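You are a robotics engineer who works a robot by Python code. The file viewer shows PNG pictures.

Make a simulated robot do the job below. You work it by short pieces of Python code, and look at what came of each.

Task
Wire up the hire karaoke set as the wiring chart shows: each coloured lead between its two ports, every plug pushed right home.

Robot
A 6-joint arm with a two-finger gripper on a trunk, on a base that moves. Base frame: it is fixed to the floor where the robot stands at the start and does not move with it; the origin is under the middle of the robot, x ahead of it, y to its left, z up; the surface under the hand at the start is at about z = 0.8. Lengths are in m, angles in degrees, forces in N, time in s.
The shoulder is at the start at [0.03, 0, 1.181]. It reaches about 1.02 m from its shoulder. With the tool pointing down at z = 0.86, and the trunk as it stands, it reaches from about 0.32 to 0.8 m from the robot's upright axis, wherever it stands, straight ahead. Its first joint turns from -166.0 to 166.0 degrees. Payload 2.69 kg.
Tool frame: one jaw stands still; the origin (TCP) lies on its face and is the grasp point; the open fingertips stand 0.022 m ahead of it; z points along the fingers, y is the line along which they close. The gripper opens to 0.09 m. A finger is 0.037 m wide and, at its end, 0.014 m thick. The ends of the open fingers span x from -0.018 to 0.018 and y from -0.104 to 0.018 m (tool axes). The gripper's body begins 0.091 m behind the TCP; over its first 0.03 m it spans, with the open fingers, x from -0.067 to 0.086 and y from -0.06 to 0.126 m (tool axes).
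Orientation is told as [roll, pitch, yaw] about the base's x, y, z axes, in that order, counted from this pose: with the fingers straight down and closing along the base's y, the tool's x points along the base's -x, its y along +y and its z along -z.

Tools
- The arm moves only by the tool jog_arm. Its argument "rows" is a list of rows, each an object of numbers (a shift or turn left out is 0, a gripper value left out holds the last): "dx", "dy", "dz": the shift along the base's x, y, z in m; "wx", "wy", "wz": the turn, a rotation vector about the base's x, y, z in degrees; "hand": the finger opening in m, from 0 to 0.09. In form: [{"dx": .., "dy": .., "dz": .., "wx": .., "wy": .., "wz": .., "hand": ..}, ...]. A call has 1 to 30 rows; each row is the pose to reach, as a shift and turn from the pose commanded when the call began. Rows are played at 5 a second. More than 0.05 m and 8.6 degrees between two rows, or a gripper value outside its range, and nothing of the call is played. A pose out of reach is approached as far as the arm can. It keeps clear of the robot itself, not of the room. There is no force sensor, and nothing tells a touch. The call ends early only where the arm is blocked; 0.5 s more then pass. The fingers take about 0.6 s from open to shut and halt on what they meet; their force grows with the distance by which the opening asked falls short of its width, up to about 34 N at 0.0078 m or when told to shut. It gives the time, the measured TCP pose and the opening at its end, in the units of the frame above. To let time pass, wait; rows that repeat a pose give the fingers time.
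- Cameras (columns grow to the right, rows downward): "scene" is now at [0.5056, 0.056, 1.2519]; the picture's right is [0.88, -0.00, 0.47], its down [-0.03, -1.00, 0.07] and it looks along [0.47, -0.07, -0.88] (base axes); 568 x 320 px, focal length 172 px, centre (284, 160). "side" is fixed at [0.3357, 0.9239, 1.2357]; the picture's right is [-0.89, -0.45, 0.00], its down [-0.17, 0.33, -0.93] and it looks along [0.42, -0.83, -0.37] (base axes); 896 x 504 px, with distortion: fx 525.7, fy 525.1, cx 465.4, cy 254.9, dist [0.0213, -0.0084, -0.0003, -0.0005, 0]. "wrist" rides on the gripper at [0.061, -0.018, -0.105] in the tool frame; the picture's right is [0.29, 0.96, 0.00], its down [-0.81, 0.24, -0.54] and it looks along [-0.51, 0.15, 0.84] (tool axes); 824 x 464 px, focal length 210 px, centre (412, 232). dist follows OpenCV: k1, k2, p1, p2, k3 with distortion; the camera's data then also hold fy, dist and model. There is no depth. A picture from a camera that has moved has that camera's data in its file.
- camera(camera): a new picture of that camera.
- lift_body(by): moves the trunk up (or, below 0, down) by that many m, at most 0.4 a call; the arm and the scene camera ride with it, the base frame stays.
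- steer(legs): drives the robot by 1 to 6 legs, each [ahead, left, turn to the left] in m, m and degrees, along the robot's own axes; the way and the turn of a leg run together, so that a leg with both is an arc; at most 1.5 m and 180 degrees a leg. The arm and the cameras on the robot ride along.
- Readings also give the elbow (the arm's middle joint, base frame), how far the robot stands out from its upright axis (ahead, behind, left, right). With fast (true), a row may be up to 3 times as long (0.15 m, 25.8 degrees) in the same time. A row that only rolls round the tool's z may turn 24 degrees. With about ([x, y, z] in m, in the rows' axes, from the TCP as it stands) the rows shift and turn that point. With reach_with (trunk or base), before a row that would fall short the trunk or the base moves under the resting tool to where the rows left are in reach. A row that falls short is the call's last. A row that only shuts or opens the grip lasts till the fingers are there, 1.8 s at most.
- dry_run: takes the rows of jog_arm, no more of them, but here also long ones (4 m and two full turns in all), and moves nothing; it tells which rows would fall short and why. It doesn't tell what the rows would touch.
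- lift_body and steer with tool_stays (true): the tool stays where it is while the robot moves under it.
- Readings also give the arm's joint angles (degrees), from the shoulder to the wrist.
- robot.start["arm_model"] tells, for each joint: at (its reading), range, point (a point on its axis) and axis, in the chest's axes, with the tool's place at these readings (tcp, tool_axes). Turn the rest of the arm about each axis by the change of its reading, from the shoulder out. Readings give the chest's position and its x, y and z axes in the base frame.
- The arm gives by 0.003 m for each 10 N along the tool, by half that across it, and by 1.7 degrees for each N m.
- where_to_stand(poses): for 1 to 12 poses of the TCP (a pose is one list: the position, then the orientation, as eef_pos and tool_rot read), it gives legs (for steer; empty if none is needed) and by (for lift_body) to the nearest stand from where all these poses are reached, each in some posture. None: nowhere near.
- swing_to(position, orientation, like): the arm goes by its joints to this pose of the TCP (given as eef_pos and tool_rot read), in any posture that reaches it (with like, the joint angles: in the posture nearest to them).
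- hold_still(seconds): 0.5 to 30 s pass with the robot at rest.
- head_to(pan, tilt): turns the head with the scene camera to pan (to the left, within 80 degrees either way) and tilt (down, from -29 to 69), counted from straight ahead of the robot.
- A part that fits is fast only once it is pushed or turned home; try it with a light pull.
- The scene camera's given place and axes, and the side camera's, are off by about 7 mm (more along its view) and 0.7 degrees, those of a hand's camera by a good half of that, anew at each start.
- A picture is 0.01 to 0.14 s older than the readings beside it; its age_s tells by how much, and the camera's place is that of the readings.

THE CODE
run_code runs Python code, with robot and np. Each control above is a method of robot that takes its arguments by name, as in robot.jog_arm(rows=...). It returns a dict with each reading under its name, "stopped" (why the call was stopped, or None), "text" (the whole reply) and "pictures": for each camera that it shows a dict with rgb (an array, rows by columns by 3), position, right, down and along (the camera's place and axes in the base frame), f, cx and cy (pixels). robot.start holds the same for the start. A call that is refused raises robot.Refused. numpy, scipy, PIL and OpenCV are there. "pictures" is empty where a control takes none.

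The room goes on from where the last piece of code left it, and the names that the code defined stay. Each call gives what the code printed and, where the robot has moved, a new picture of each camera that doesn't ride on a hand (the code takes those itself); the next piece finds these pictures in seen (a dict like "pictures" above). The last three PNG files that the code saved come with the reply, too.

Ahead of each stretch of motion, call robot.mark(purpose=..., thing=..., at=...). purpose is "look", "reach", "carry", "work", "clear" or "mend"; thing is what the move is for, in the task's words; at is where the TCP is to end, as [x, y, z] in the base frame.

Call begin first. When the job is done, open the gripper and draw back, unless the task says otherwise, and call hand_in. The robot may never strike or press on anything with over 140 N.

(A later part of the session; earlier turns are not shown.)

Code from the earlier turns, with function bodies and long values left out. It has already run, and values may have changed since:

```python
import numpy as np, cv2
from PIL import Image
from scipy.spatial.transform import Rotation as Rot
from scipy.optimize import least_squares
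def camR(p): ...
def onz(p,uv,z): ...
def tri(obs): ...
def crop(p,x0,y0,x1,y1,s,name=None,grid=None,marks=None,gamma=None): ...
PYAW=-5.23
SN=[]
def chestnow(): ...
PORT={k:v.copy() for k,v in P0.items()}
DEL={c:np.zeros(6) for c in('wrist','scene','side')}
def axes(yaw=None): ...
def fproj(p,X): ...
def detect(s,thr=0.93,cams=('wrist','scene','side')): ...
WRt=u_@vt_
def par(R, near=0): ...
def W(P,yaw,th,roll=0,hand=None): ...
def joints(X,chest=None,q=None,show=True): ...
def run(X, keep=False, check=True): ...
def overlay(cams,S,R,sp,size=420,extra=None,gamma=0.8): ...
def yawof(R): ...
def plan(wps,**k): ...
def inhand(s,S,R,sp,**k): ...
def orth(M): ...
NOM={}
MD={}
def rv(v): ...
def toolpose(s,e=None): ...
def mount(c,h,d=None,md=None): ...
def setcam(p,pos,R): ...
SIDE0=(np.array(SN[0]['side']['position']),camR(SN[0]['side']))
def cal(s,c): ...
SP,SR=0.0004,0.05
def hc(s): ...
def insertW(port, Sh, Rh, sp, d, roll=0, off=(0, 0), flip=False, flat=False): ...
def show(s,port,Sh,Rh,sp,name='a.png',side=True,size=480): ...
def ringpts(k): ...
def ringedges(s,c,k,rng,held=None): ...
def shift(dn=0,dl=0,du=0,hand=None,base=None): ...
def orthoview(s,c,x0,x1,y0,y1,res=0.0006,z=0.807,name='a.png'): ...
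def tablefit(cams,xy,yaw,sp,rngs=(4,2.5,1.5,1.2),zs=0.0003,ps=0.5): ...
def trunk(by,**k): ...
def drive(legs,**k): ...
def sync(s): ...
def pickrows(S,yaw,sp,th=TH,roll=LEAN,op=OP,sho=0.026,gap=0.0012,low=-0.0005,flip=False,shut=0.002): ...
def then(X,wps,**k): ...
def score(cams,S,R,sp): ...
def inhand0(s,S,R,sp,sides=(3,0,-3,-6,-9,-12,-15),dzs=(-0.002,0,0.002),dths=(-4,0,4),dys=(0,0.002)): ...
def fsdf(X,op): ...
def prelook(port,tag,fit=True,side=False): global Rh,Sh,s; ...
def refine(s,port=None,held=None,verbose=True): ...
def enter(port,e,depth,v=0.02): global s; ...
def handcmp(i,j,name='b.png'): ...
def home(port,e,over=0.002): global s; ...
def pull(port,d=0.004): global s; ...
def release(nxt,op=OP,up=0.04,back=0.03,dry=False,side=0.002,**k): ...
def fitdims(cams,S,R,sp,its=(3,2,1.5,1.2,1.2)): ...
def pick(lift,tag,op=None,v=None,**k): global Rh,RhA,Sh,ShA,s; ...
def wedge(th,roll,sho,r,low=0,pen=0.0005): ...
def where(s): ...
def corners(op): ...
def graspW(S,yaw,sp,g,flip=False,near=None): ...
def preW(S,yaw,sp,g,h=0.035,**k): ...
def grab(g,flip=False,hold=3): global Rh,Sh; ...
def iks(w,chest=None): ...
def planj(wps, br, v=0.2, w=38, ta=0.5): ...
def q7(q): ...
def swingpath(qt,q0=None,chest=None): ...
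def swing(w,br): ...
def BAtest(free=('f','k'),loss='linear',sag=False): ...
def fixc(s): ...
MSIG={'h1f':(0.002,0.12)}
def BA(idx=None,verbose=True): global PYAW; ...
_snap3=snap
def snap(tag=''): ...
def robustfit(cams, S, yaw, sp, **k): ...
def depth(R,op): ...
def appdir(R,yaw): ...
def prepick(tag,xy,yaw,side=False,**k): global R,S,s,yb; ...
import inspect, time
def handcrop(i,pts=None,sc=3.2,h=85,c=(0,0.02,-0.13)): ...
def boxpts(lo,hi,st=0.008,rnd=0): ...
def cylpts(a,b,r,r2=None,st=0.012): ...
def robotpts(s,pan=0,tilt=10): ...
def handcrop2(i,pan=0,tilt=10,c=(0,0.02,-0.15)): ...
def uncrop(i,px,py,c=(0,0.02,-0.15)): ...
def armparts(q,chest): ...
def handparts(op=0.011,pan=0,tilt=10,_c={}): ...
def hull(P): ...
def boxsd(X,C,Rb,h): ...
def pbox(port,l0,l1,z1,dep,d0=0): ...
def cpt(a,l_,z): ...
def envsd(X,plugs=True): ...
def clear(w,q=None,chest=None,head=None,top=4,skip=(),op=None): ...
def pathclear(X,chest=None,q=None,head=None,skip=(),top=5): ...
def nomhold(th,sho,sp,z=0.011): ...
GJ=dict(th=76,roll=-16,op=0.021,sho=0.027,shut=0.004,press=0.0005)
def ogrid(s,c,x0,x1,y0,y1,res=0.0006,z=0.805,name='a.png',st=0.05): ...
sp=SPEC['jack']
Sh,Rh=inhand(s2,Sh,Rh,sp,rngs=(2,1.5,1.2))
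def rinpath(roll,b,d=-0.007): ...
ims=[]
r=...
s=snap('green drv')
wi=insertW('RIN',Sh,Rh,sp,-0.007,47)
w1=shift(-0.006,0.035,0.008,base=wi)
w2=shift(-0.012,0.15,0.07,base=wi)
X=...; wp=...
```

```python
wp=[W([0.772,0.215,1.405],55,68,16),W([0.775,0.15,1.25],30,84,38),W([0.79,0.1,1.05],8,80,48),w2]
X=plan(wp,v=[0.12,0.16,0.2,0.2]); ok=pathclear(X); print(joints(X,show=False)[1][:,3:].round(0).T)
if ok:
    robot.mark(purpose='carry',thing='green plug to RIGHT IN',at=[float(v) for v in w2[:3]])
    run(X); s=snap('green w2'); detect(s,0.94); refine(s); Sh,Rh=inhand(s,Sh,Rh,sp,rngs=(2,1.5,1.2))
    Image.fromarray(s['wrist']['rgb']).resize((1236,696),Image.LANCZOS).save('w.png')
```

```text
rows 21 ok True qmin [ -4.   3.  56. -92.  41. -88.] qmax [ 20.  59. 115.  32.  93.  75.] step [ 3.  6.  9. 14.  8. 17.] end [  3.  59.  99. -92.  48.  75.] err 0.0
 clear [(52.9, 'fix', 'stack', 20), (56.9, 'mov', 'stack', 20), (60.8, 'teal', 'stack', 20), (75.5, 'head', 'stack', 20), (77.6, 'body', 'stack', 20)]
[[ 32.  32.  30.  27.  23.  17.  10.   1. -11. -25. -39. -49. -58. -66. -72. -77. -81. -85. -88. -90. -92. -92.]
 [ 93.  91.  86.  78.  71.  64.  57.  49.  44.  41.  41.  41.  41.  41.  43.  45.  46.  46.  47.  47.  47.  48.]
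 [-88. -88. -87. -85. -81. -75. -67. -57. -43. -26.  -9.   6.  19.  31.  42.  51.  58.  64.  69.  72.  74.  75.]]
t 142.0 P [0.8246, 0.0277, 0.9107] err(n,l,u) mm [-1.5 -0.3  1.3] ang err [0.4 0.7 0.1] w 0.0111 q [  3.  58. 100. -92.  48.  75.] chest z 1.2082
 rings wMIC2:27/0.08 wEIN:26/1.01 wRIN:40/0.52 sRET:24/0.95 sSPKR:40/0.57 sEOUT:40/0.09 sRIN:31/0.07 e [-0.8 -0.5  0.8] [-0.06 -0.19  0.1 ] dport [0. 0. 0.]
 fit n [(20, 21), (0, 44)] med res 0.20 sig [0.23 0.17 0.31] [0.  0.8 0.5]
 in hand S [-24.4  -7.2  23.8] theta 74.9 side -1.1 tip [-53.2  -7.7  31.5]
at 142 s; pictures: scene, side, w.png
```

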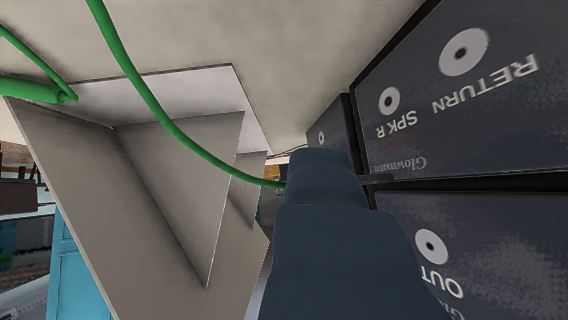

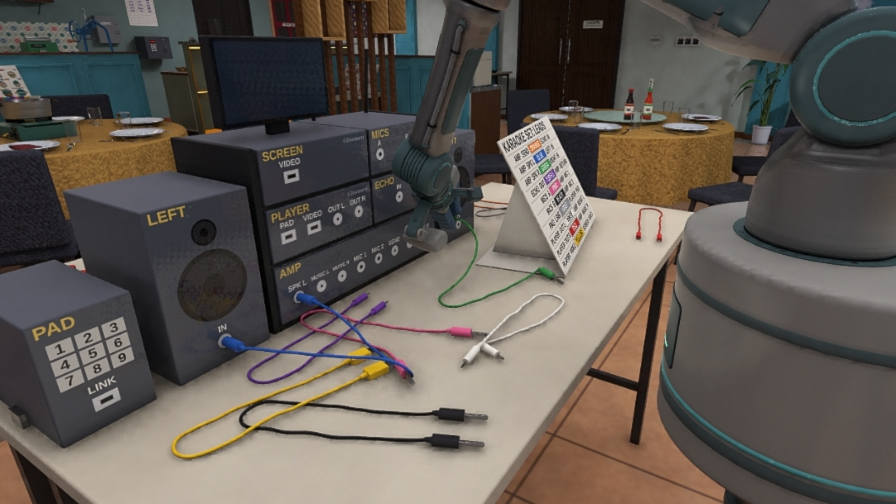

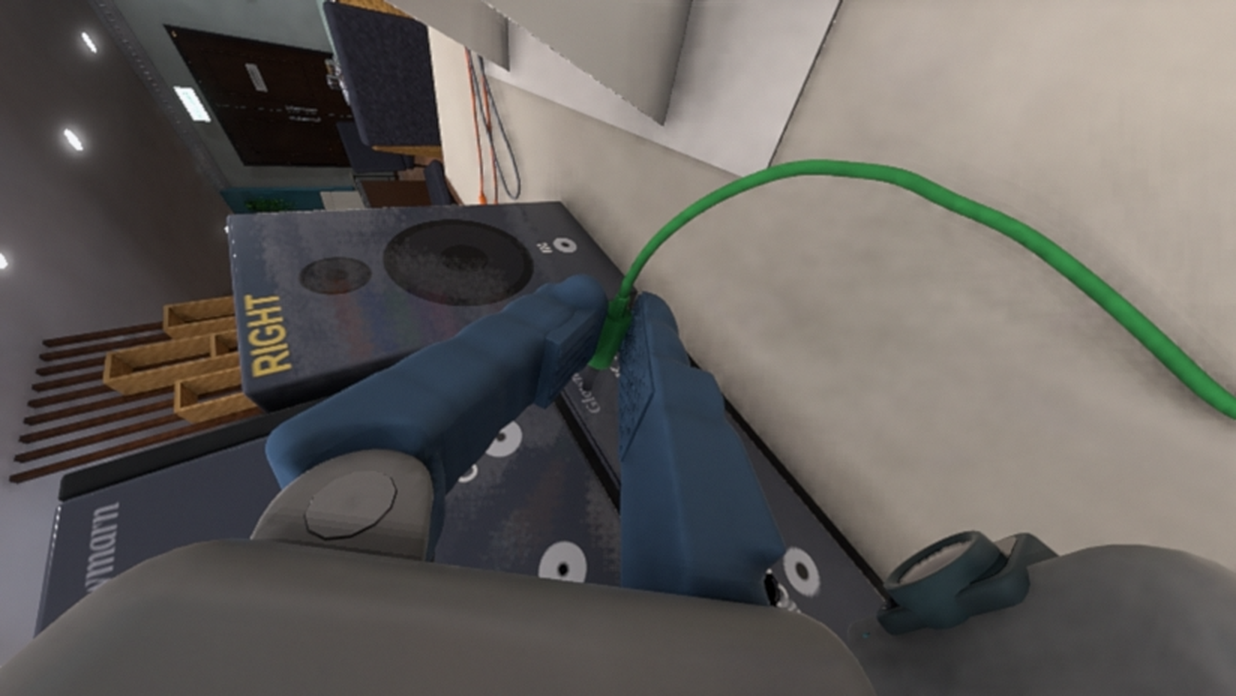

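```python
s=snap('green w2b'); detect(s,0.92); print([(o[0],o[1],round(o[3],2),(o[2]-fproj(cal(s,o[0]),PORT[o[1]][None])[0]).round(1).tolist()) for o in s['obs']])
print(s['P'],s['T0'][0],par(s['T0'][1]),par(s['R']), s['r']['head pan, tilt'])
for c,m in (('wrist',NOM['wrist']),('scene',NOM['h2'])):
    Rt=camR(s[c])@m[1].T; print(c,par(Rt).round(2),(s[c]['position']-Rt@m[0]).round(4))
p=cal(s,'side'); crop(p,420,200,600,320,6,'b.png')
S0,R0h=inhand(SN[43],np.array([-0.0221,-0.0075,0.0202]),Rh,sp,rngs=(2,1.5,1.2)) if SN[43]['tag']=='green lifted' else (None,None)
print([(i,x['tag']) for i,x in enumerate(SN)][38:])
Image.fromarray(np.vstack([overlay(hc(s),Sh,Rh,sp,500,gamma=0.5),overlay(hc(s),S0,R0h,sp,500,gamma=0.5)])).save('a.png')
```

```text
[('wrist', 'MIC2', 0.98, [0.5, 0.2]), ('wrist', 'RIN', 0.99, [-0.2, -0.2]), ('scene', 'RET', 0.97, [2.1, -4.4]), ('scene', 'SPKR', 0.98, [0.7, -2.3]), ('scene', 'EOUT', 0.97, [1.5, -1.4]), ('scene', 'RIN', 0.94, [0.1, -0.8])]
[0.8246 0.0277 0.9107] [0.8242 0.0286 0.9109] [-3.9173 73.8088 50.0415] [-3.821  73.9787 50.0871] [5.9, 30.0]
wrist [-4.01 73.73 50.05] [0.8246 0.0285 0.9103]
scene [-3.87 73.8  50.01] [0.8235 0.0294 0.9118]
 fit n [(33, 29), (0, 39)] med res 0.16 sig [0.2  0.1  0.16] [0.  0.4 0.3]
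 in hand S [-22.1  -7.5  20.2] theta 73.3 side -1.4 tip [-50.6  -8.2  28.8]
[(38, 'reorient'), (39, 'h2 a'), (40, 'h2 b'), (41, 'h2 c'), (42, 'green pre'), (43, 'green lifted'), (44, 'green high'), (45, 'green high2'), (46, 'green drv'), (47, 'green w2'), (48, 'green w2b')]
at 142 s; pictures: b.png, a.png
```

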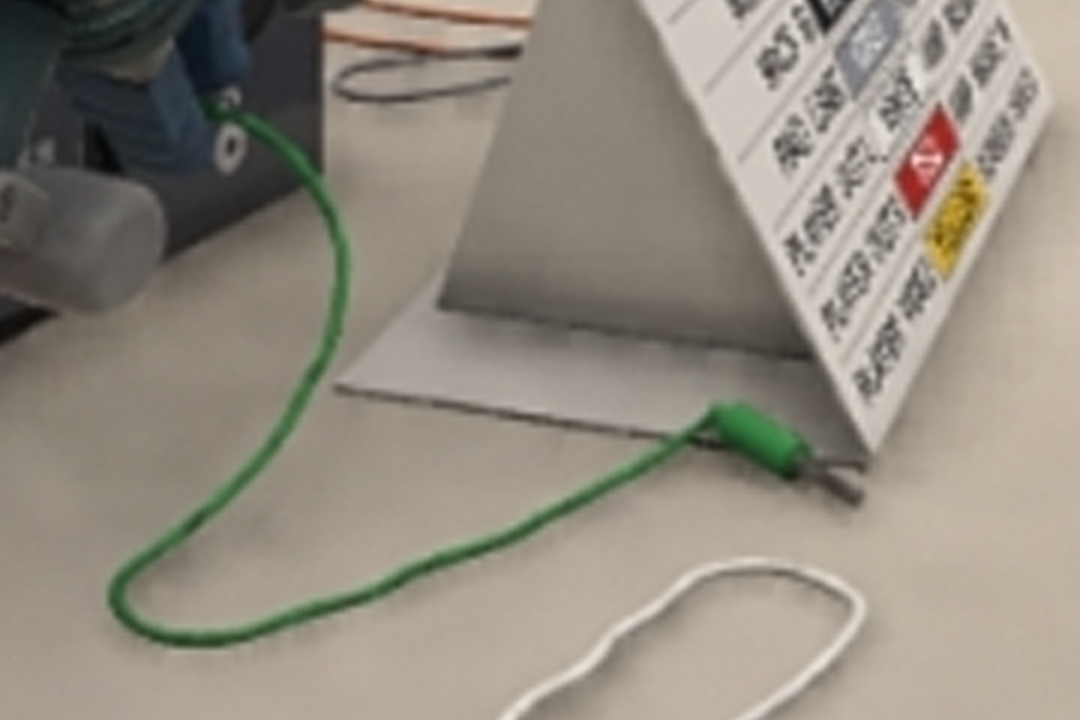

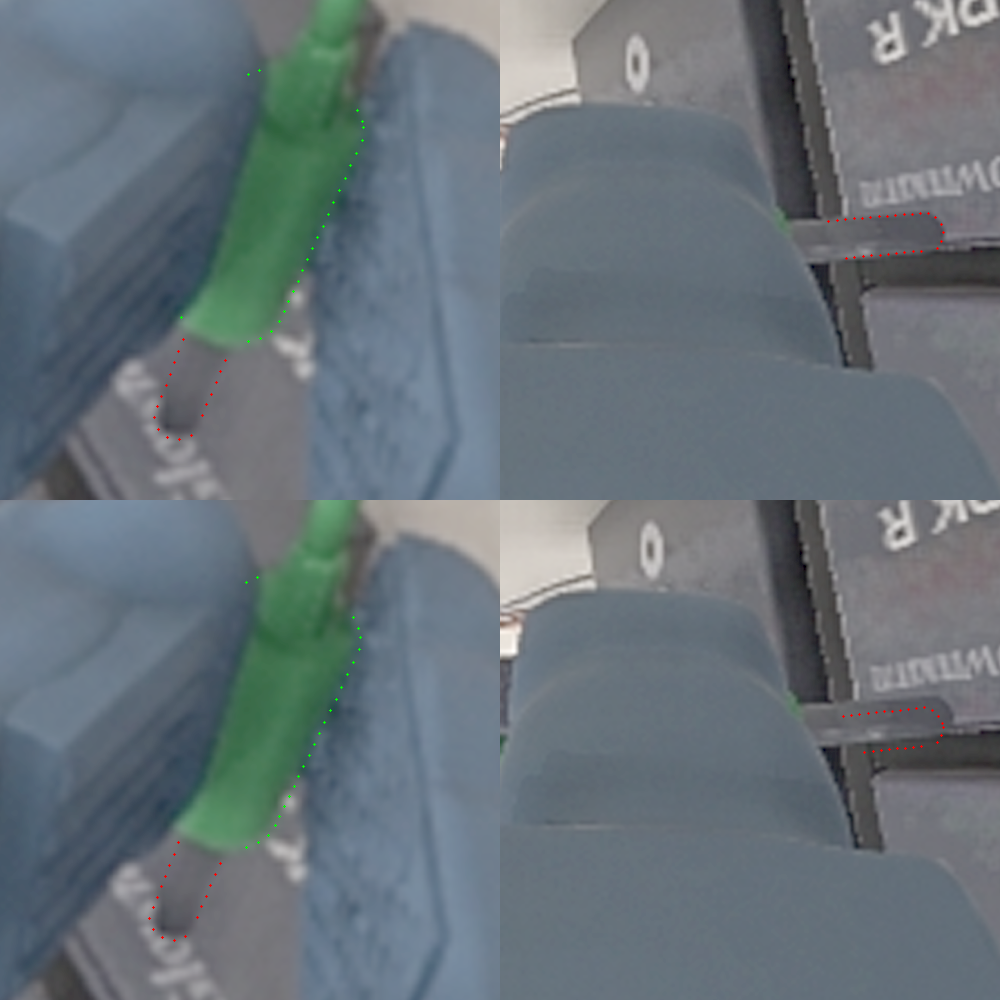

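```python
def fshift(a,b,box):
    x0,y0,x1,y1=box
    def prep(x):
        im=x['scene']['rgb'].astype(np.float32); v=(im[...,2]-im[...,0])/(im.sum(2)+30); return np.clip((v-0.03)/0.12,0,1).astype(np.float32)
    A=prep(a)[y0:y1,x0:x1]; B=prep(b)
    def f(d): 
        M=np.float32([[1,0,-(x0+d[0])],[0,1,-(y0+d[1])]]); return (cv2.GaussianBlur(cv2.warpAffine(B,M,(x1-x0,y1-y0),flags=cv2.INTER_LINEAR),(0,0),1.0)-cv2.GaussianBlur(A,(0,0),1.0)).ravel()
    return least_squares(f,[0.11,0.11],diff_step=None,x_scale=1,jac=lambda d:np.stack([(f(d+e)-f(d-e))/0.5 for e in(np.array([0.25,0]),np.array([0,0.25]))],1),loss='soft_l1',f_scale=0.1).x
for i,x in enumerate(SN):
    if x['head'] in('h0',): continue
    Rt=x['T0'][1]; rel=Rt.T@(x['scene']['position']-x['wrist']['position']); g=-Rt[2]; Rr=Rot.from_matrix(NOM[x['head']][1].T@WRt@camR(x['wrist']).T@camR(x['scene'])).as_rotvec(degrees=True)
    fs=(fshift(SN[42],x,(275,140,365,200)),fshift(SN[42],x,(250,200,420,310))) if x['head']=='h2' else (fshift(SN[4],x,(245,262,330,319)),)
    print(i,x['head'],'g',g.round(2),'rel',(rel*1000).round(1),Rr.round(2),'fs',[f_.round(2).tolist() for f_ in fs],x['r'].get('head pan, tilt'))
```

```text
1 h1 g [-0. -0.  1.] rel [-61.6 115.2  43.1] [ 0.05  0.   -0.02] fs [[0.94, 0.36]] [-0.1, 10.0]
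2 h1 g [-0. -0.  1.] rel [-61.5 116.2  44.9] [-0.1  -0.06 -0.02] fs [[1.24, 0.47]] [-0.1, 9.9]
3 h1 g [-0. -0.  1.] rel [-62.5 115.4  43.5] [-0.04  0.04  0.03] fs [[1.14, 0.73]] [-0.1, 9.9]
4 h1 g [0.21 0.   0.98] rel [-61.9 115.7  42.7] [0.   0.04 0.01] fs [[-0.0, 0.0]] [-0.1, 9.9]
5 h1 g [ 0.17 -0.24  0.95] rel [-61.5 116.   43.2] [ 0.07 -0.02 -0.05] fs [[0.86, -0.32]] [-0.1, 9.9]
6 h1 g [ 0.17 -0.24  0.96] rel [-62.2 116.1  43.5] [ 0.02 -0.01  0.01] fs [[0.82, -0.33]] [-0.1, 9.9]
7 h1 g [0.18 0.   0.98] rel [-62.9 115.7  43.6] [-0.    0.01  0.03] fs [[1.73, 0.12]] [-0.1, 9.9]
8 h1 g [0.18 0.   0.98] rel [-61.5 115.6  43.3] [-0.06  0.01  0.01] fs [[1.56, 0.78]] [-0.1, 9.9]
9 h1 g [0.18 0.   0.98] rel [-61.9 116.4  43.9] [ 0.02 -0.04 -0.04] fs [[1.5, 0.59]] [-0.1, 9.9]
10 h1 g [0.2  0.   0.98] rel [-62.3 116.4  43.2] [0.08 0.   0.03] fs [[0.7, 0.55]] [-0.1, 9.9]
11 h1 g [ 0.21 -0.    0.98] rel [-62.4 116.2  44.2] [-0.06 -0.07 -0.02] fs [[0.74, 0.48]] [-0.1, 9.9]
12 h1 g [ 0.24 -0.24  0.94] rel [-60.7 115.8  44.3] [ 0.04  0.05 -0.07] fs [[0.19, -0.48]] [-0.1, 9.9]
13 h1 g [ 0.25 -0.24  0.94] rel [-61.4 116.7  43. ] [ 0.01  0.   -0.05] fs [[-0.11, 0.06]] [-0.1, 9.9]
14 h1 g [0.26 0.   0.96] rel [-61.9 116.1  44.4] [-0.02 -0.03 -0.11] fs [[0.76, -0.3]] [-0.1, 9.9]
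15 h1 g [ 0.23 -0.    0.97] rel [-61.7 116.5  43. ] [-0.02  0.02 -0.09] fs [[1.38, 0.54]] [-0.1, 9.9]
16 h1 g [ 0.23 -0.    0.97] rel [-61.6 116.1  43. ] [-0.01 -0.08 -0.12] fs [[0.9, 0.51]] [-0.1, 9.9]
17 h1 g [ 0.22 -0.01  0.98] rel [-60.9 116.4  43.8] [-0.01 -0.12  0.02] fs [[0.76, 0.06]] [-0.1, 9.9]
18 h1 g [ 0.23 -0.01  0.97] rel [-61.9 116.3  44. ] [-0.03 -0.04  0.04] fs [[0.7, 0.14]] [-0.1, 9.9]
19 h1 g [ 0.23 -0.01  0.97] rel [-61.6 115.5  43.7] [ 0.06 -0.12 -0.07] fs [[0.68, 0.08]] [-0.1, 9.9]
20 h1 g [ 0.16 -0.25  0.96] rel [-61.3 116.1  43. ] [ 0.05 -0.06 -0.  ] fs [[-0.05, 1.56]] [-0.1, 9.9]
21 h1 g [ 0.17 -0.    0.98] rel [-61.2 116.1  43.6] [-0.06 -0.01 -0.03] fs [[0.11, 1.32]] [-0.1, 9.9]
22 h1 g [ 0.17 -0.45  0.88] rel [-60.1 116.1  44.2] [ 0.04  0.03 -0.08] fs [[-0.02, 1.67]] [-0.1, 9.9]
23 h1 g [ 0.16 -0.45  0.88] rel [-61.4 116.7  43.6] [ 0.04 -0.06 -0.02] fs [[0.09, 1.63]] [-0.1, 9.9]
24 h1 g [ 0.16 -0.45  0.88] rel [-61.5 116.2  43.1] [-0.07  0.04 -0.02] fs [[0.09, 1.63]] [-0.1, 9.9]
25 h1 g [ 0.15 -0.48  0.86] rel [-61.6 115.8  42.5] [ 0.02 -0.01 -0.02] fs [[0.27, 1.59]] [-0.1, 9.9]
26 h1 g [ 0.15 -0.49  0.86] rel [-61.6 115.5  43.1] [ 0.02 -0.03 -0.  ] fs [[0.37, 1.63]] [-0.1, 9.9]
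27 h1f g [ 0.86 -0.07  0.5 ] rel [-61.3 114.7  43.3] [-0.07 -0.01 -0.02] fs [[-0.55, 1.28]] [-0.1, 9.9]
28 h1f g [ 0.87 -0.07  0.5 ] rel [-60.7 115.   43.7] [ 0.04 -0.03  0.02] fs [[-0.78, 1.5]] [-0.1, 9.9]
29 h1f g [ 0.87 -0.07  0.5 ] rel [-60.7 115.   43.7] [ 0.04 -0.03  0.02] fs [[-0.73, 1.5]] [-0.1, 9.9]
30 h1f g [ 0.86 -0.07  0.5 ] rel [-62.6 116.5  43. ] [0.01 0.01 0.01] fs [[-1.97, 1.52]] [-0.1, 9.9]
31 h1f g [ 0.86 -0.07  0.5 ] rel [-61.7 115.   43.5] [-0.03  0.06 -0.03] fs [[-0.72, 1.38]] [-0.1, 9.9]
32 h1 g [-0.01 -0.38  0.93] rel [-61.8 116.1  43.3] [-0.09  0.12 -0.04] fs [[0.96, 1.41]] [-0.1, 9.9]
33 h1 g [-0.   -0.37  0.93] rel [-61.4 115.7  43.6] [-0.08 -0.03  0.02] fs [[0.97, 0.8]] [-0.1, 9.9]
34 h1 g [-0.01 -0.38  0.93] rel [-61.3 115.3  43.8] [-0.03  0.03 -0.1 ] fs [[1.09, 1.38]] [-0.1, 9.9]
35 h1 g [ 0.   -0.09  1.  ] rel [-62.6 116.6  43.2] [ 0.01 -0.06  0.04] fs [[0.8, 1.31]] [-0.1, 9.9]
36 h1 g [ 0.57 -0.    0.82] rel [-61.5 116.5  44.5] [-0.01  0.09 -0.05] fs [[-0.36, -0.54]] [-0.1, 9.9]
37 h1 g [-0.   -0.08  1.  ] rel [-60.4 115.5  43.5] [-0.02 -0.04  0.04] fs [[0.38, 1.53]] [-0.1, 9.9]
38 h1 g [-0.   -0.08  1.  ] rel [-60.4 115.5  43.5] [-0.02 -0.04  0.04] fs [[0.35, 1.54]] [-0.1, 9.9]
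39 h2 g [-0.   -0.08  1.  ] rel [-50.2  80.4  39.5] [-0. -0.  0.] fs [[1.86, 0.24], [3.81, -1.51]] [5.9, 30.0]
40 h2 g [-0.   -0.08  1.  ] rel [-50.7  80.7  39.6] [ 0.1   0.13 -0.09] fs [[2.24, -0.39], [3.39, -3.39]] [5.9, 30.0]
41 h2 g [-0.   -0.08  1.  ] rel [-50.4  81.   40.1] [-0.09  0.01 -0.02] fs [[2.02, -0.7], [4.07, -1.71]] [5.9, 30.0]
42 h2 g [ 0.23 -0.28  0.93] rel [-50.9  80.8  40.7] [-0.02  0.05 -0.05] fs [[-0.0, 0.0], [-0.01, 0.01]] [5.9, 30.0]
43 h2 g [ 0.24 -0.21  0.95] rel [-50.9  80.2  39.1] [ 0.07  0.08 -0.02] fs [[0.4, 0.64], [0.44, -1.05]] [5.9, 30.0]
44 h2 g [ 0.53 -0.    0.85] rel [-51.7  80.6  39.5] [ 0.    0.02 -0.03] fs [[0.69, -0.06], [-0.4, -2.68]] [5.9, 30.0]
45 h2 g [ 0.53 -0.    0.85] rel [-51.7  80.6  39.4] [-0.01  0.03 -0.04] fs [[0.67, -0.13], [-0.48, -2.58]] [5.9, 30.0]
46 h2 g [ 0.53 -0.    0.85] rel [-51.7  81.   39.2] [ 0.01  0.09 -0.07] fs [[0.33, -1.32], [-0.49, -2.58]] [5.9, 30.0]
47 h2 g [0.18 0.77 0.62] rel [-51.2  80.4  39.1] [ 0.06  0.08 -0.05] fs [[2.88, -2.16], [4.51, -8.81]] [5.9, 30.0]
48 h2 g [0.18 0.77 0.62] rel [-51.2  80.4  39.1] [ 0.06  0.08 -0.05] fs [[2.85, -2.29], [4.4, -8.64]] [5.9, 30.0]
at 142 s; pictures: none, as the robot has not moved
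```

```python
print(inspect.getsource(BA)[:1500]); print(MSIG,SP,SR)
DW={'wrist':np.zeros(6),'scene':np.zeros(6)}
for x in SN:
    if x['head']=='h1f': x['head']='h1'
def snap(tag=''): return _snap3(tag)
def cal(s,c):
    if c=='side': return setcam(s[c],SIDE0[0]+SIDE0[1]@DEL[c][:3],SIDE0[1]@rv(DEL[c][3:]))
    P,R=toolpose(s); mp,mR=mount(c,s['head']); return setcam(s[c],P+R@mp+DW[c][:3],rv(DW[c][3:])@R@mR)
def intool(s,c):
    p=cal(s,c); P,R=toolpose(s); return setcam(p,R.T@(p['position']-P),R.T@p['R'])
def BA(idx=None,verbose=True,sw=(0.00001,0.001,0.004,0.3),commit=True,nfev=25):
    global PYAW
    idx=[i for i,x in enumerate(SN) if len(x.get('obs',[]))>=2] if idx is None else idx
    cams=['wrist','scene','side']; hs=sorted(set(SN[i]['head'] for i in idx)); keys=list(PORT); G=[]
    o0=30; o1=o0+6*len(hs); o2=o1+3*len(keys); o3=o2+2
    x0=np.concatenate([DEL[c] for c in cams]+[DW['wrist'],DW['scene']]+[MD[h] for h in hs]+[PORT[k] for k in keys]+[[PYAW,PORT['MIC1']@axes()[0]]]+[SN[i]['e'] for i in idx])
    ms=np.array([[MSIG.get(h,(0.0006,0.08))[0]]*3+[np.radians(MSIG.get(h,(0.0006,0.08))[1])]*3 for h in hs]).ravel()
    for a,i in enumerate(idx):
        for ci,c in enumerate(cams):
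            ob=[o for o in SN[i]['obs'] if o[0]==c]
            if ob: G.append((a,i,ci,c,np.array([keys.index(o[1]) for o in ob]),np.array([o[2] for o in ob]),{k:v for k,v in SN[i][c].items() if k in('f','fy','cx','cy','dist')}))
    def f(x,detail=False):
        PP=x[o1:o2].reshape(-1,3); r=[]; det=[]; e=x[o3:].reshape(-1,6); ER=Rot.from_rotvec(e[:,3:]).as_matrix()
        M={'wrist':mount('wrist',None,x[:6])}; M.update({h:mount('scene',h,x[6:12],x[o0+6*j:o0+6*j+6]) for j,h in enumerate(hs)}); RW=[rv(x[21:24]),rv(x[27:30])]
        for a,i,ci,c,ki,uv,p in G:
            if c=='side': pos,Rr=SIDE0[0]+SIDE0[1]@x[12:15],SIDE0[1]@rv(x[15:18])
            else:
                P=SN[i]['T0'][0]+e[a,:3]; R=ER[a]@SN[i]['T0'][1]; mp,mR=M['wrist' if c=='wrist' else SN[i]['head']]; pos,Rr=P+R@mp+x[18+6*ci:21+6*ci],RW[ci]@R@mR
            p['position']=pos; p['R']=Rr; er=fproj(p,PP[ki])-uv; r.append(er.ravel()/0.1); det.append('%d%s%d:%.2f'%(i,c[:2],len(ki),np.sqrt((er**2).mean())))
        if detail: return ' '.join(det[-14:])
        for ci,(a,b) in enumerate([(0.004,0.45),(0.007,0.7),(0.007,0.7)]): r.append(x[6*ci:6*ci+3]/a); r.append(x[6*ci+3:6*ci+6]/np.radians(b))
        r+=[x[18:21]/sw[0],x[21:24]/np.radians(sw[1]),x[24:27]/sw[2],x[27:30]/np.radians(sw[3])]
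        r.append(x[o0:o1]/ms)
        n=axes(x[o2])[0]; r.append((PP@n-x[o2+1])/np.array([0.002 if k in('LIN','RIN','LINK') else 0.0001 for k in keys]))
        for grp in (['SPKL','MUSL','MUSR','MIC1','MIC2','SEND','RET','SPKR'],['PPAD','PVID','OUTL','OUTR','EIN','EOUT'],['SVID','MA','MB'],['LIN','RIN','LINK']):
            z=np.array([PP[keys.index(k),2] for k in grp]); r.append((z-z.mean())/(0.0001 if len(grp)>3 else 0.0003))
        r.append((e[:,:3]/SP).ravel()); r.append((e[:,3:]/np.radians(SR)).ravel())
        return np.concatenate(r)
    sol=least_squares(f,x0,loss='soft_l1',f_scale=2.5,x_scale=np.r_[np.full(o2,1e-3),0.1,1e-3,np.full(len(x0)-o3,1e-3)],max_nfev=nfev); x=sol.x
    fm=lambda v:((v[:3]*1000).round(1).tolist(),np.degrees(v[3:]).round(2).tolist())
    if verbose:
        C=np.sqrt(np.diag(np.linalg.pinv(sol.jac.T@sol.jac)))
        print('cost %.1f n %d'%(sol.cost,len(idx)),{c:fm(x[6*ci:6*ci+6]) for ci,c in enumerate(cams)},'DW',fm(x[18:24]),fm(x[24:30]),'sig',fm(C[24:30]),{h:fm(x[o0+6*j:o0+6*j+6]) for j,h in enumerate(hs)})
        print('yaw %.2f'%x[o2],'SPKL',x[o1:o1+3],f(x,True))
    if commit:
        for ci,c in enumerate(cams): DEL[c]=x[6*ci:6*ci+6].copy()
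        DW['wrist']=x[18:24].copy(); DW['scene']=x[24:30].copy()
        for j,h in enumerate(hs): MD[h]=x[o0+6*j:o0+6*j+6].copy()
        for j,k in enumerate(keys): PORT[k]=x[o1+3*j:o1+3*j+3].copy()
        PYAW=x[o2]
        for a,i in enumerate(idx): SN[i]['e']=x[o3+6*a:o3+6*a+6].copy()
SN[47]['obs']=[]
t0=time.time()
BA(sw=(1e-5,1e-3,1e-5,1e-3),commit=False); BA(sw=(1e-5,1e-3,0.004,1e-3),commit=False); BA(sw=(1e-5,1e-3,0.004,0.4),commit=False); BA(sw=(0.004,0.4,0.004,0.4),commit=False); print(time.time()-t0)
```

```text
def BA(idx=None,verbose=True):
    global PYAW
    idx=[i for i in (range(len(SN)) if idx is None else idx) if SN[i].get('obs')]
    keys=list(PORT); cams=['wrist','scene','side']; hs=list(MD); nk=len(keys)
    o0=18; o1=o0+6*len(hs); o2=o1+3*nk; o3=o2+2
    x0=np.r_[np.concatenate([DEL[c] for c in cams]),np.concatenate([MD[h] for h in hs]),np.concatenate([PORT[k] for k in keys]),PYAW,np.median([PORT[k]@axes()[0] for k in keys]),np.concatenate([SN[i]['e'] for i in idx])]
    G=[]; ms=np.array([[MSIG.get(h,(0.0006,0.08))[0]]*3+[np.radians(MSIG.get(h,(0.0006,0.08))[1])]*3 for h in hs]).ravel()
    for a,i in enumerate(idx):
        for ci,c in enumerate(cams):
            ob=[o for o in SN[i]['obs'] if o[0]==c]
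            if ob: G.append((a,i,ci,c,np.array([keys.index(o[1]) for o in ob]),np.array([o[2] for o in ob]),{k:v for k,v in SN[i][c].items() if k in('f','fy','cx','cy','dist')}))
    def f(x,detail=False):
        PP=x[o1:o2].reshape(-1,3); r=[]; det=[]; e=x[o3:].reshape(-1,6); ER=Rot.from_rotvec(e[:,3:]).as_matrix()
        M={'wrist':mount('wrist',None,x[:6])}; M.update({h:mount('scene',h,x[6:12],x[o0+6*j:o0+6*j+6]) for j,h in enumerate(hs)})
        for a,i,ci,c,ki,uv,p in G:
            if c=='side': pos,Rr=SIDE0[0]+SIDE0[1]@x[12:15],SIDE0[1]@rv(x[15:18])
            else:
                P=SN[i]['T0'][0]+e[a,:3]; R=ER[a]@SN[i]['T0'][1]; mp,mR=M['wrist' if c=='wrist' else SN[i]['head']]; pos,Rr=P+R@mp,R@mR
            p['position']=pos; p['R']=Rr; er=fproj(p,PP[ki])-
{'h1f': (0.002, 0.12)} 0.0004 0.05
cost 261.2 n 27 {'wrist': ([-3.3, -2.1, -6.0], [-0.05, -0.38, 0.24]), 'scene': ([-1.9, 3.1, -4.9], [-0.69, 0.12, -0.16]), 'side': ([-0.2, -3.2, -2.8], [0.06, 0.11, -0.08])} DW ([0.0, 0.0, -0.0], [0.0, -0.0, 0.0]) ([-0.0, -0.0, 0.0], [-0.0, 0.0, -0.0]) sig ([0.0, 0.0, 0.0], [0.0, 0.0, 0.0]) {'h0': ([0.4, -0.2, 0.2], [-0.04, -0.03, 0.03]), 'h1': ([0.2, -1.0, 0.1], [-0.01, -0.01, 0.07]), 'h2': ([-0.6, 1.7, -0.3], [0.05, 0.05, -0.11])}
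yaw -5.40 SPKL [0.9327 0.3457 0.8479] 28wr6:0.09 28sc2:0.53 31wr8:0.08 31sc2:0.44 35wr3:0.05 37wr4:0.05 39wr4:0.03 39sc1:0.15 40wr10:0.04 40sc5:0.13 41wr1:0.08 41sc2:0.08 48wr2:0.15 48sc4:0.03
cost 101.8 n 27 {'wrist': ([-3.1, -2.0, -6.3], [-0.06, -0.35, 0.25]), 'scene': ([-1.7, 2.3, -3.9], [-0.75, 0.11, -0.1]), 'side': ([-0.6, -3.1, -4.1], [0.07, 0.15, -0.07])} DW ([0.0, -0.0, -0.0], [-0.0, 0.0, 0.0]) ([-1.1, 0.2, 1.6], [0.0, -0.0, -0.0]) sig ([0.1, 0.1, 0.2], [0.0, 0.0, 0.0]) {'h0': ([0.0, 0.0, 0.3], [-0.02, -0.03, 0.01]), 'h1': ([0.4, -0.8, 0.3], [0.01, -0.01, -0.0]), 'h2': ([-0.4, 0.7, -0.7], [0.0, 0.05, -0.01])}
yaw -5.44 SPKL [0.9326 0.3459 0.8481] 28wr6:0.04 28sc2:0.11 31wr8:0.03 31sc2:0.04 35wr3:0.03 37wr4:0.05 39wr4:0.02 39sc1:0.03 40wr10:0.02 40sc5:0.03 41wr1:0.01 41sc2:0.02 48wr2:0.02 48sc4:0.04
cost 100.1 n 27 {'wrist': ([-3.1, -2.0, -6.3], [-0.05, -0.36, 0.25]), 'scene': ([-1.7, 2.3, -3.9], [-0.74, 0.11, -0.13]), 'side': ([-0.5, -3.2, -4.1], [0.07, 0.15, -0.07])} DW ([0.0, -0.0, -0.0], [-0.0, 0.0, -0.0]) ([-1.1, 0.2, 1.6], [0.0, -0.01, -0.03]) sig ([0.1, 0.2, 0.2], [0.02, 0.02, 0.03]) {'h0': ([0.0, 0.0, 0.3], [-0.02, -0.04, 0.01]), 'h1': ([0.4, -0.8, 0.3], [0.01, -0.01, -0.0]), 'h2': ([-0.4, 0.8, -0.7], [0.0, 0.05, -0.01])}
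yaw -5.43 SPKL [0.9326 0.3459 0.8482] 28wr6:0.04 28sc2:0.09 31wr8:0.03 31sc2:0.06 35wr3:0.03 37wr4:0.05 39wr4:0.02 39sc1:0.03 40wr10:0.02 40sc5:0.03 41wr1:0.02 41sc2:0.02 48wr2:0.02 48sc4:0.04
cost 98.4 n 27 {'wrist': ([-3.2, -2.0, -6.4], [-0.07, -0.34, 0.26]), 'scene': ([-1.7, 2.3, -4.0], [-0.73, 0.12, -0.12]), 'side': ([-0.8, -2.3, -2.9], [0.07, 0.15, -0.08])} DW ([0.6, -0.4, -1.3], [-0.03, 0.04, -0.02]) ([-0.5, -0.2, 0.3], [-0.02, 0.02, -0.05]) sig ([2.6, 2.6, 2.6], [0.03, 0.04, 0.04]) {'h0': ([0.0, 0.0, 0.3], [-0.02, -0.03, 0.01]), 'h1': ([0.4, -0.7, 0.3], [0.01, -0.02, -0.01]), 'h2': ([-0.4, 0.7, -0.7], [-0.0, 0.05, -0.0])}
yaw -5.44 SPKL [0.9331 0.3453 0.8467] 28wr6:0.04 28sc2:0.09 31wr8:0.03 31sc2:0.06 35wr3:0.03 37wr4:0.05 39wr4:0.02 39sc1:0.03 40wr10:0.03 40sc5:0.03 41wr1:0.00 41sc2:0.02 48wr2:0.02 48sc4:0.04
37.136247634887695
at 142 s; pictures: none, as the robot has not moved
```

```python
BA.__defaults__=(None,True,(1e-5,1e-3,0.004,1e-3),True,25); BA()
for i in (43,45,46,48):
    a,b=inhand(SN[i],S0,R0h,sp,rngs=(2.5,2,1.5,1.2),verbose=False)
Sh,Rh=a,b
p=cal(s,'side'); q=cal(s,'scene')
print('free plug: tip',onz(p,(420+858/6,200+497/6),0.803),'sho',onz(p,(420+803/6,200+462/6),0.808),'rear',onz(p,(420+725/6,200+420/6),0.809))
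crop(q,0,50,130,140,8,'a.png')
```

```text
cost 101.8 n 27 {'wrist': ([-3.1, -2.0, -6.3], [-0.06, -0.35, 0.25]), 'scene': ([-1.7, 2.3, -3.9], [-0.75, 0.11, -0.1]), 'side': ([-0.6, -3.1, -4.1], [0.07, 0.15, -0.07])} DW ([0.0, -0.0, -0.0], [-0.0, 0.0, 0.0]) ([-1.1, 0.2, 1.6], [0.0, -0.0, -0.0]) sig ([0.1, 0.1, 0.2], [0.0, 0.0, 0.0]) {'h0': ([0.0, 0.0, 0.3], [-0.02, -0.03, 0.01]), 'h1': ([0.4, -0.8, 0.3], [0.01, -0.01, -0.0]), 'h2': ([-0.4, 0.7, -0.7], [0.0, 0.05, -0.01])}
yaw -5.44 SPKL [0.9326 0.3459 0.8481] 28wr6:0.04 28sc2:0.11 31wr8:0.03 31sc2:0.04 35wr3:0.03 37wr4:0.05 39wr4:0.02 39sc1:0.03 40wr10:0.02 40sc5:0.03 41wr1:0.01 41sc2:0.02 48wr2:0.02 48sc4:0.04
 in hand S [-22.7  -7.3  21.1] theta 73.9 side -1.5 tip [-51.3  -8.   29.4]
 in hand S [-23.   -6.9  21.3] theta 74.7 side -1.6 tip [-51.7  -7.7  29.2]
 in hand S [-23.6  -7.1  21.6] theta 73.5 side -1.4 tip [-52.2  -7.8  30.1]
 in hand S [-22.2  -7.4  21.5] theta 75.7 side -1.0 tip [-51.1  -7.9  28.9]
free plug: tip [0.5808 0.0005 0.803 ] sho [ 0.6023 -0.0074  0.808 ] rear [ 0.6361 -0.0268  0.809 ]
at 142 s; pictures: a.png
```

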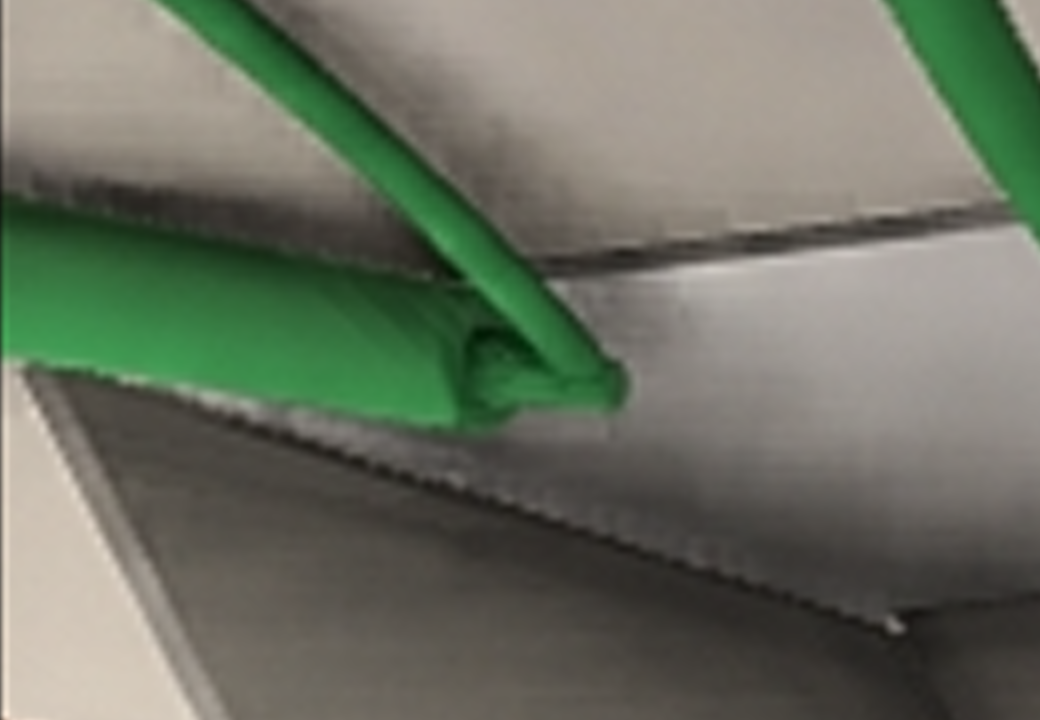

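```python
wp=[W([0.80,0.17,1.05],0,78,48),W([0.80,0.27,1.15],5,80,45),W([0.80,0.37,1.19],10,82,42)]
X=plan(wp,v=[0.2,0.14,0.1]); ok=pathclear(X)
if ok:
    robot.mark(purpose='mend',thing='green lead: draw its free plug away from the chart',at=[0.80,0.37,1.19])
    run(X); s=snap('green drag'); crop(s['side'],360,150,600,360,5,'b.png')
```

```text
rows 18 ok True qmin [-29.  31.  91. -92.  48.  36.] qmax [  3.  58. 106. -46.  71.  75.] step [3. 4. 2. 5. 2. 4.] end [-29.  32.  91. -46.  71.  36.] err 0.0
 clear [(56.0, 'fix', 'stack', 0), (59.7, 'mov', 'stack', 0), (62.7, 'teal', 'stack', 0), (78.1, 'head', 'stack', 0), (79.4, 'body', 'stack', 0)]
t 146.7 P [0.8007, 0.3712, 1.1885] err(n,l,u) mm [ 0.6  1.3 -1.5] ang err [-0.6 -0.8  0.3] w 0.0111 q [-29.  31.  92. -46.  70.  37.] chest z 1.2084
at 147 s; pictures: scene, side, b.png
```

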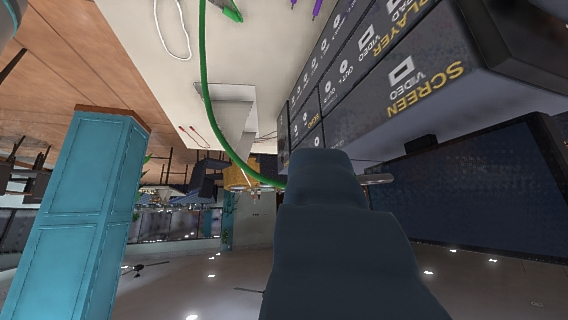

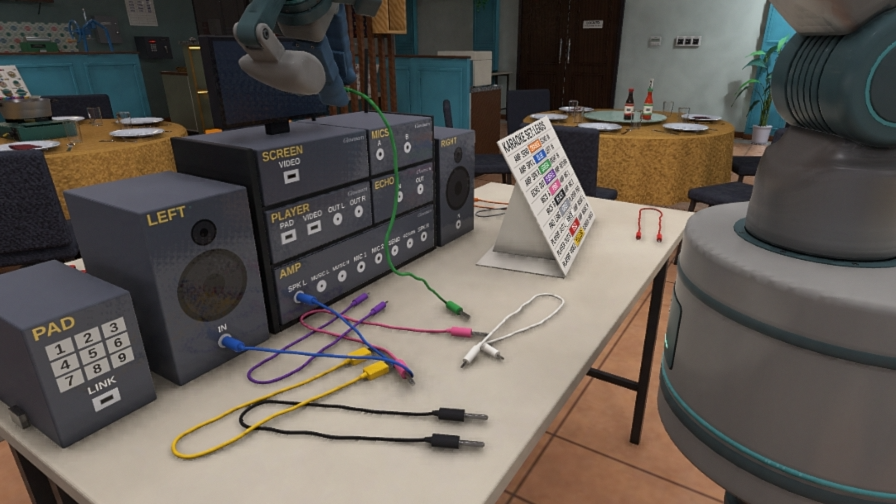

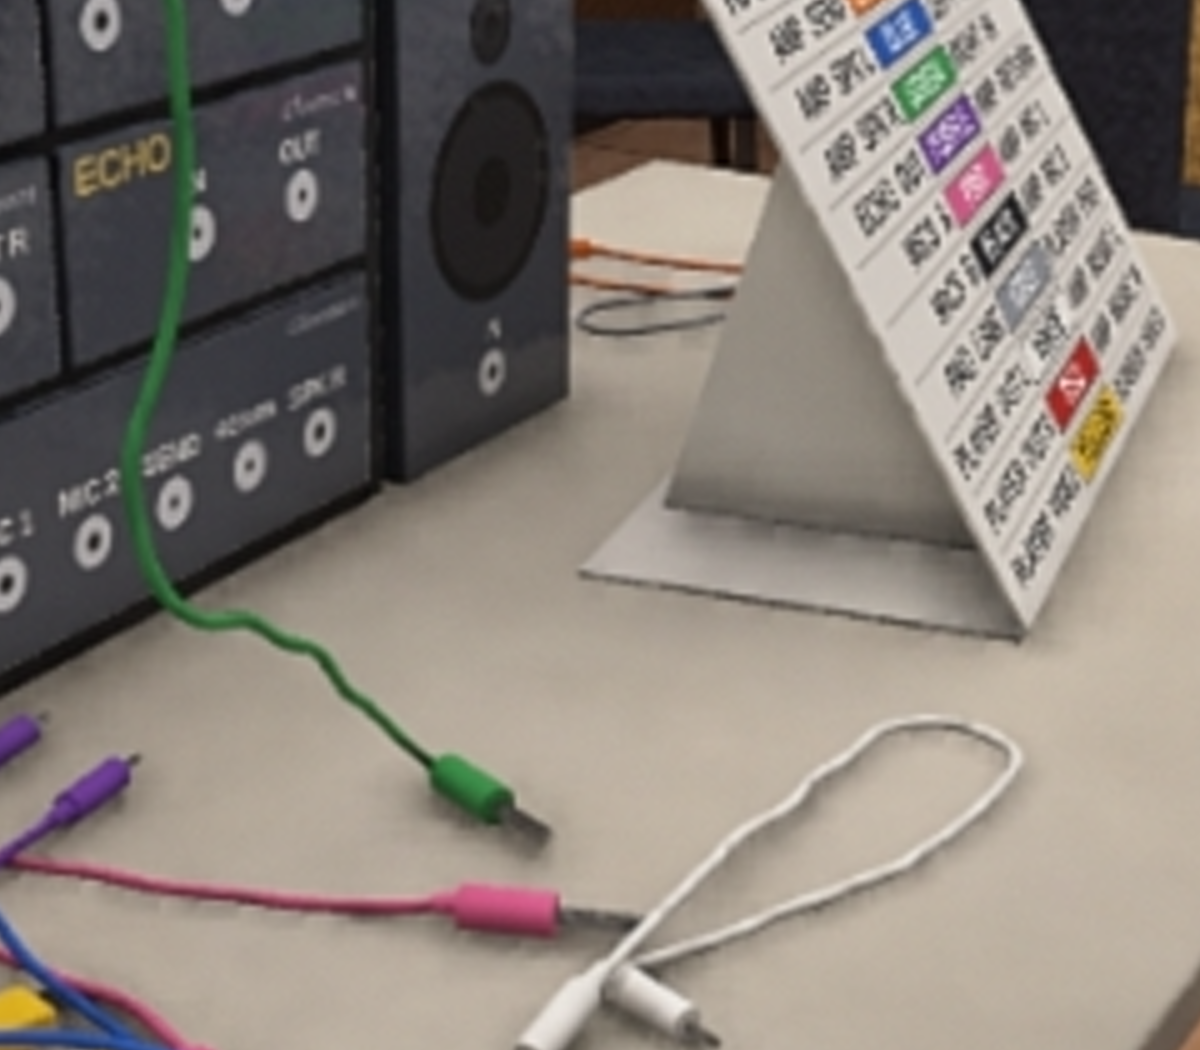

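```python
Sh=np.array([-0.0227,-0.0073,0.0212]); th_,sd_=np.radians(74.5),np.radians(-1.4); d_=np.array([-np.sin(th_)*np.cos(sd_),np.sin(sd_),np.cos(th_)*np.cos(sd_)])
def frameof(d,Rref):
    y=np.cross(Rref[:,2],d); y/=np.linalg.norm(y); return np.c_[d,y,np.cross(d,y)]
Rh=frameof(d_,Rh)
wi=insertW('RIN',Sh,Rh,sp,-0.007,47); w1=shift(-0.005,0.035,0.008,base=wi); w2=shift(-0.014,0.15,0.07,base=wi); w2[5]=49
X=plan([W([0.805,0.2,1.05],2,78,47),w2,w1,wi],v=[0.22,0.2,0.13,0.05]); ok=pathclear(X)
if ok:
    robot.mark(purpose='carry',thing='green plug to RIGHT IN',at=[float(v) for v in wi[:3]])
    run(X); e=prelook('RIN','RIN pre'); Image.fromarray(s['wrist']['rgb']).resize((1236,696),Image.LANCZOS).save('w.png')
```

```text
rows 22 ok True qmin [ -29.   31.   87. -100.   39.   37.] qmax [ 19.  68. 105. -46.  70.  72.] step [3. 3. 3. 4. 3. 4.] end [  19.   68.   87. -100.   39.   70.] err 0.0
 clear [(13.7, 'fix', 'table', 21), (15.6, 'cam', 'wedge', 21), (24.9, 'fix', 'plate', 21), (27.8, 'head', 'plate', 21), (29.5, 'cam', 'board', 15)]
t 152.0 P [0.8258, -0.1217, 0.8419] err(n,l,u) mm [ 2.4 -0.6  0.9] ang err [ 0.3  0.3 -0.4] w 0.0111 q [  19.   68.   88. -101.   39.   70.] chest z 1.2086
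 rings wRIN:17/0.07 sRIN:13/0.05 e [ 0.  -0.3 -0.3] [ 0.    0.   -0.01] dport [-0.04  0.72  0.52]
 tip rel. port (in,left,up) mm [-5.37 -1.25  0.68] axis yaw,pitch,roll [  0.1  -0.1 -50.9]
 fit n [(29, 22), (0, 37)] med res 0.23 sig [0.18 0.09 0.21] [0.  0.4 0.3]
 in hand S [-22.5  -7.5  21.1] theta 74.5 side -0.8 tip [-51.3  -8.   29.1]
 tip rel. port (in,left,up) mm [-5.53 -1.19  0.65] axis yaw,pitch,roll [  0.5  -0.5 -50.9]
at 152 s; pictures: scene, side, a.png, w.png
```

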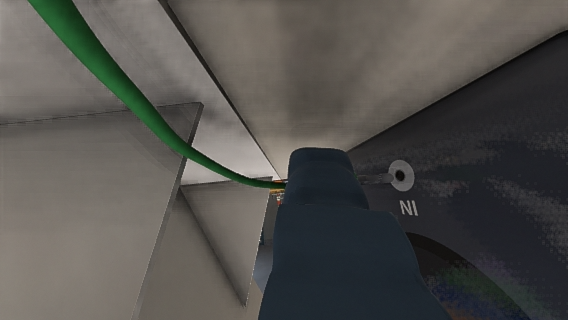

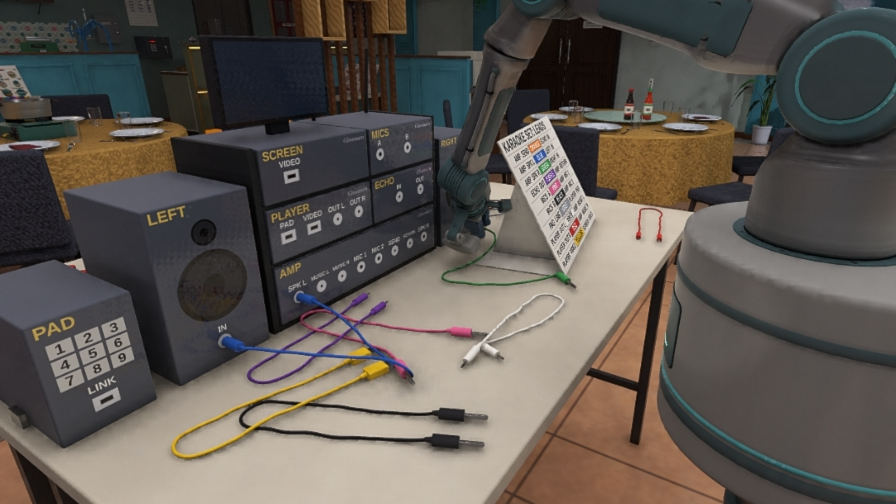

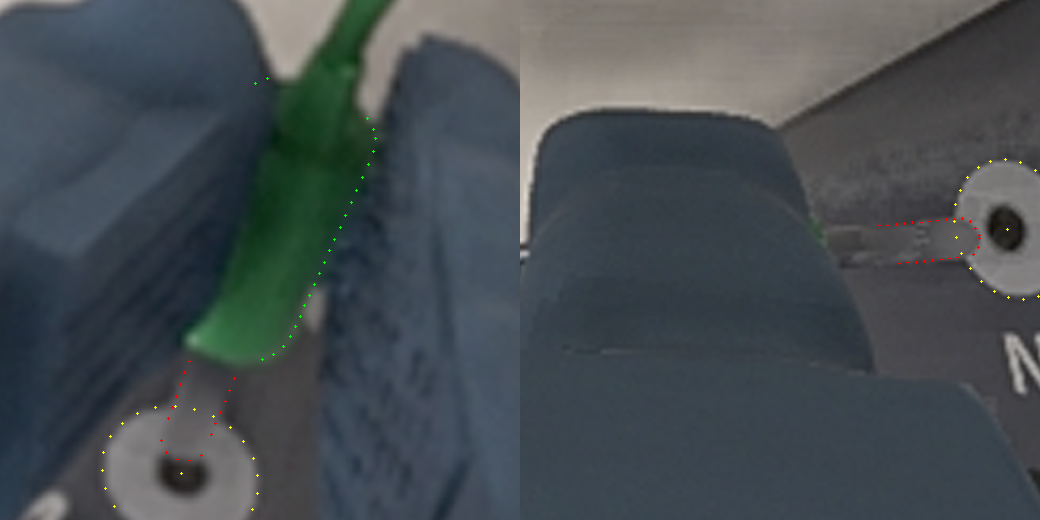

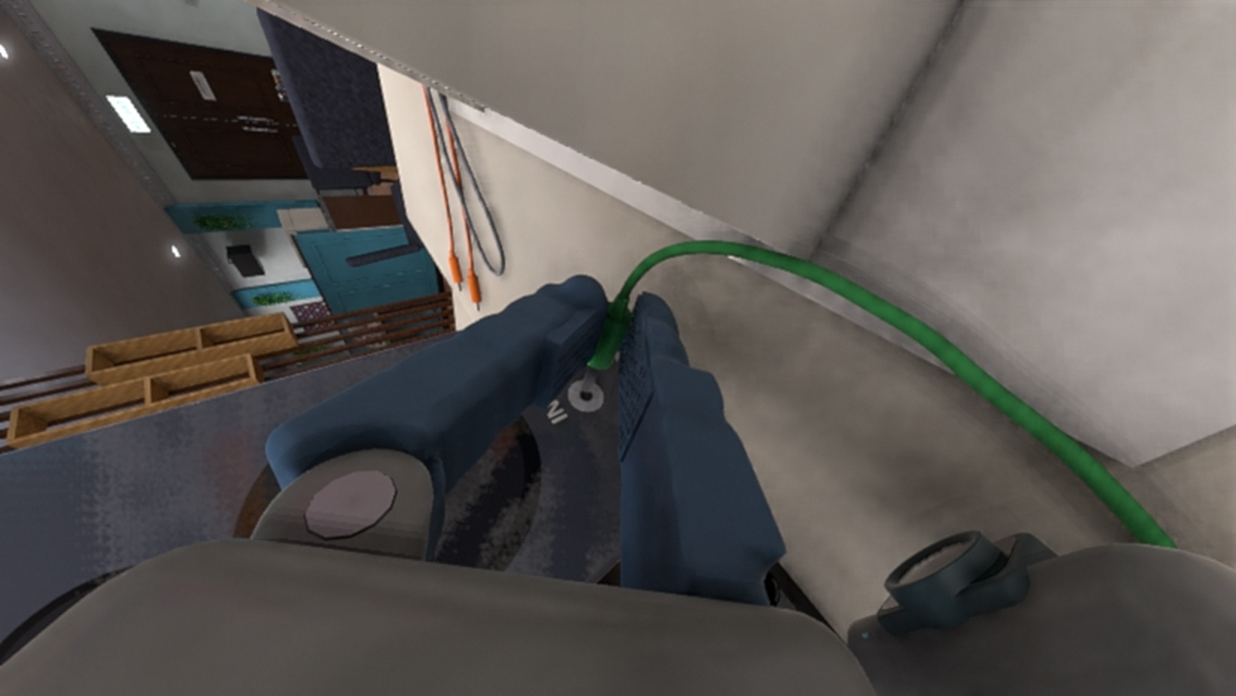

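```python
p=cal(s,'side'); crop(p,420,200,600,320,6,'b.png')
Sf,Rf=robustfit([p],onz(p,(571,281),0.807),150,sp,zs=0.0003,ps=0.5); print(Sf,yawof(Rf))
Image.fromarray(overlay([p],Sf,Rf,sp,500)).save('a.png')
for flip in(False,True):
  for th in(70,76,82):
    g=dict(GJ,th=th); A,G,R_=graspW(Sf,yawof(Rf),sp,g,flip=flip); qs=iks(G); print(flip,th,G.round(3),[q.round(0).tolist() for q in qs],clear(G,qs[0] if qs else None,skip=('table',)))
```

```text
plug [ 0.5749 -0.0019  0.8078] yaw 137.8 pitch -0.0 scores [16.4, 16.3, 16.3, 16.3, 16.3]
[ 0.5749 -0.0019  0.8078] 137.83922411195812
False 70 [  0.593  -0.022   0.825 137.839  70.    -16.      0.021] [[30.0, 60.0, 99.0, -15.0, 45.0, -152.0]] [(-3.9, 'body', 'board'), (-3.9, 'fix', 'board'), (-3.8, 'j5', 'board'), (-1.9, 'fix', 'plate')]
False 76 [  0.593  -0.023   0.824 137.839  76.    -16.      0.021] [[29.0, 58.0, 104.0, -20.0, 37.0, -147.0], [29.0, 58.0, 104.0, 160.0, -37.0, 33.0]] [(-3.9, 'body', 'board'), (-3.9, 'fix', 'board'), (-3.3, 'cam', 'board'), (-1.9, 'fix', 'plate')]
False 82 [  0.592  -0.023   0.823 137.839  82.    -16.      0.021] [[28.0, 56.0, 109.0, -28.0, 30.0, -139.0], [28.0, 56.0, 109.0, 152.0, -30.0, 41.0]] [(-3.8, 'fix', 'board'), (-3.6, 'cam', 'board'), (-1.9, 'fix', 'plate'), (-1.2, 'body', 'board')]
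True 70 [  0.597  -0.018   0.825 317.839 110.    -16.      0.021] [[42.0, 59.0, 102.0, 22.0, 42.0, -23.0], [42.0, 59.0, 102.0, -158.0, -42.0, 157.0]] [(-4.0, 'fix', 'board'), (-3.7, 'head', 'board'), (-3.7, 'mov', 'board'), (-2.9, 'teal', 'board')]
True 76 [  0.597  -0.018   0.824 317.839 104.    -16.      0.021] [[42.0, 57.0, 107.0, 28.0, 34.0, -29.0], [42.0, 57.0, 107.0, -152.0, -34.0, 151.0]] [(-4.0, 'fix', 'board'), (-3.9, 'head', 'board'), (-3.9, 'mov', 'board'), (-1.9, 'mov', 'plate')]
True 82 [  0.597  -0.017   0.823 317.839  98.    -16.      0.021] [[43.0, 56.0, 111.0, 37.0, 26.0, -38.0], [43.0, 56.0, 111.0, -143.0, -26.0, 142.0]] [(-3.6, 'fix', 'board'), (-3.5, 'mov', 'board'), (-2.0, 'mov', 'plate'), (0.6, 'head', 'board')]
at 152 s; pictures: b.png, a.png
```

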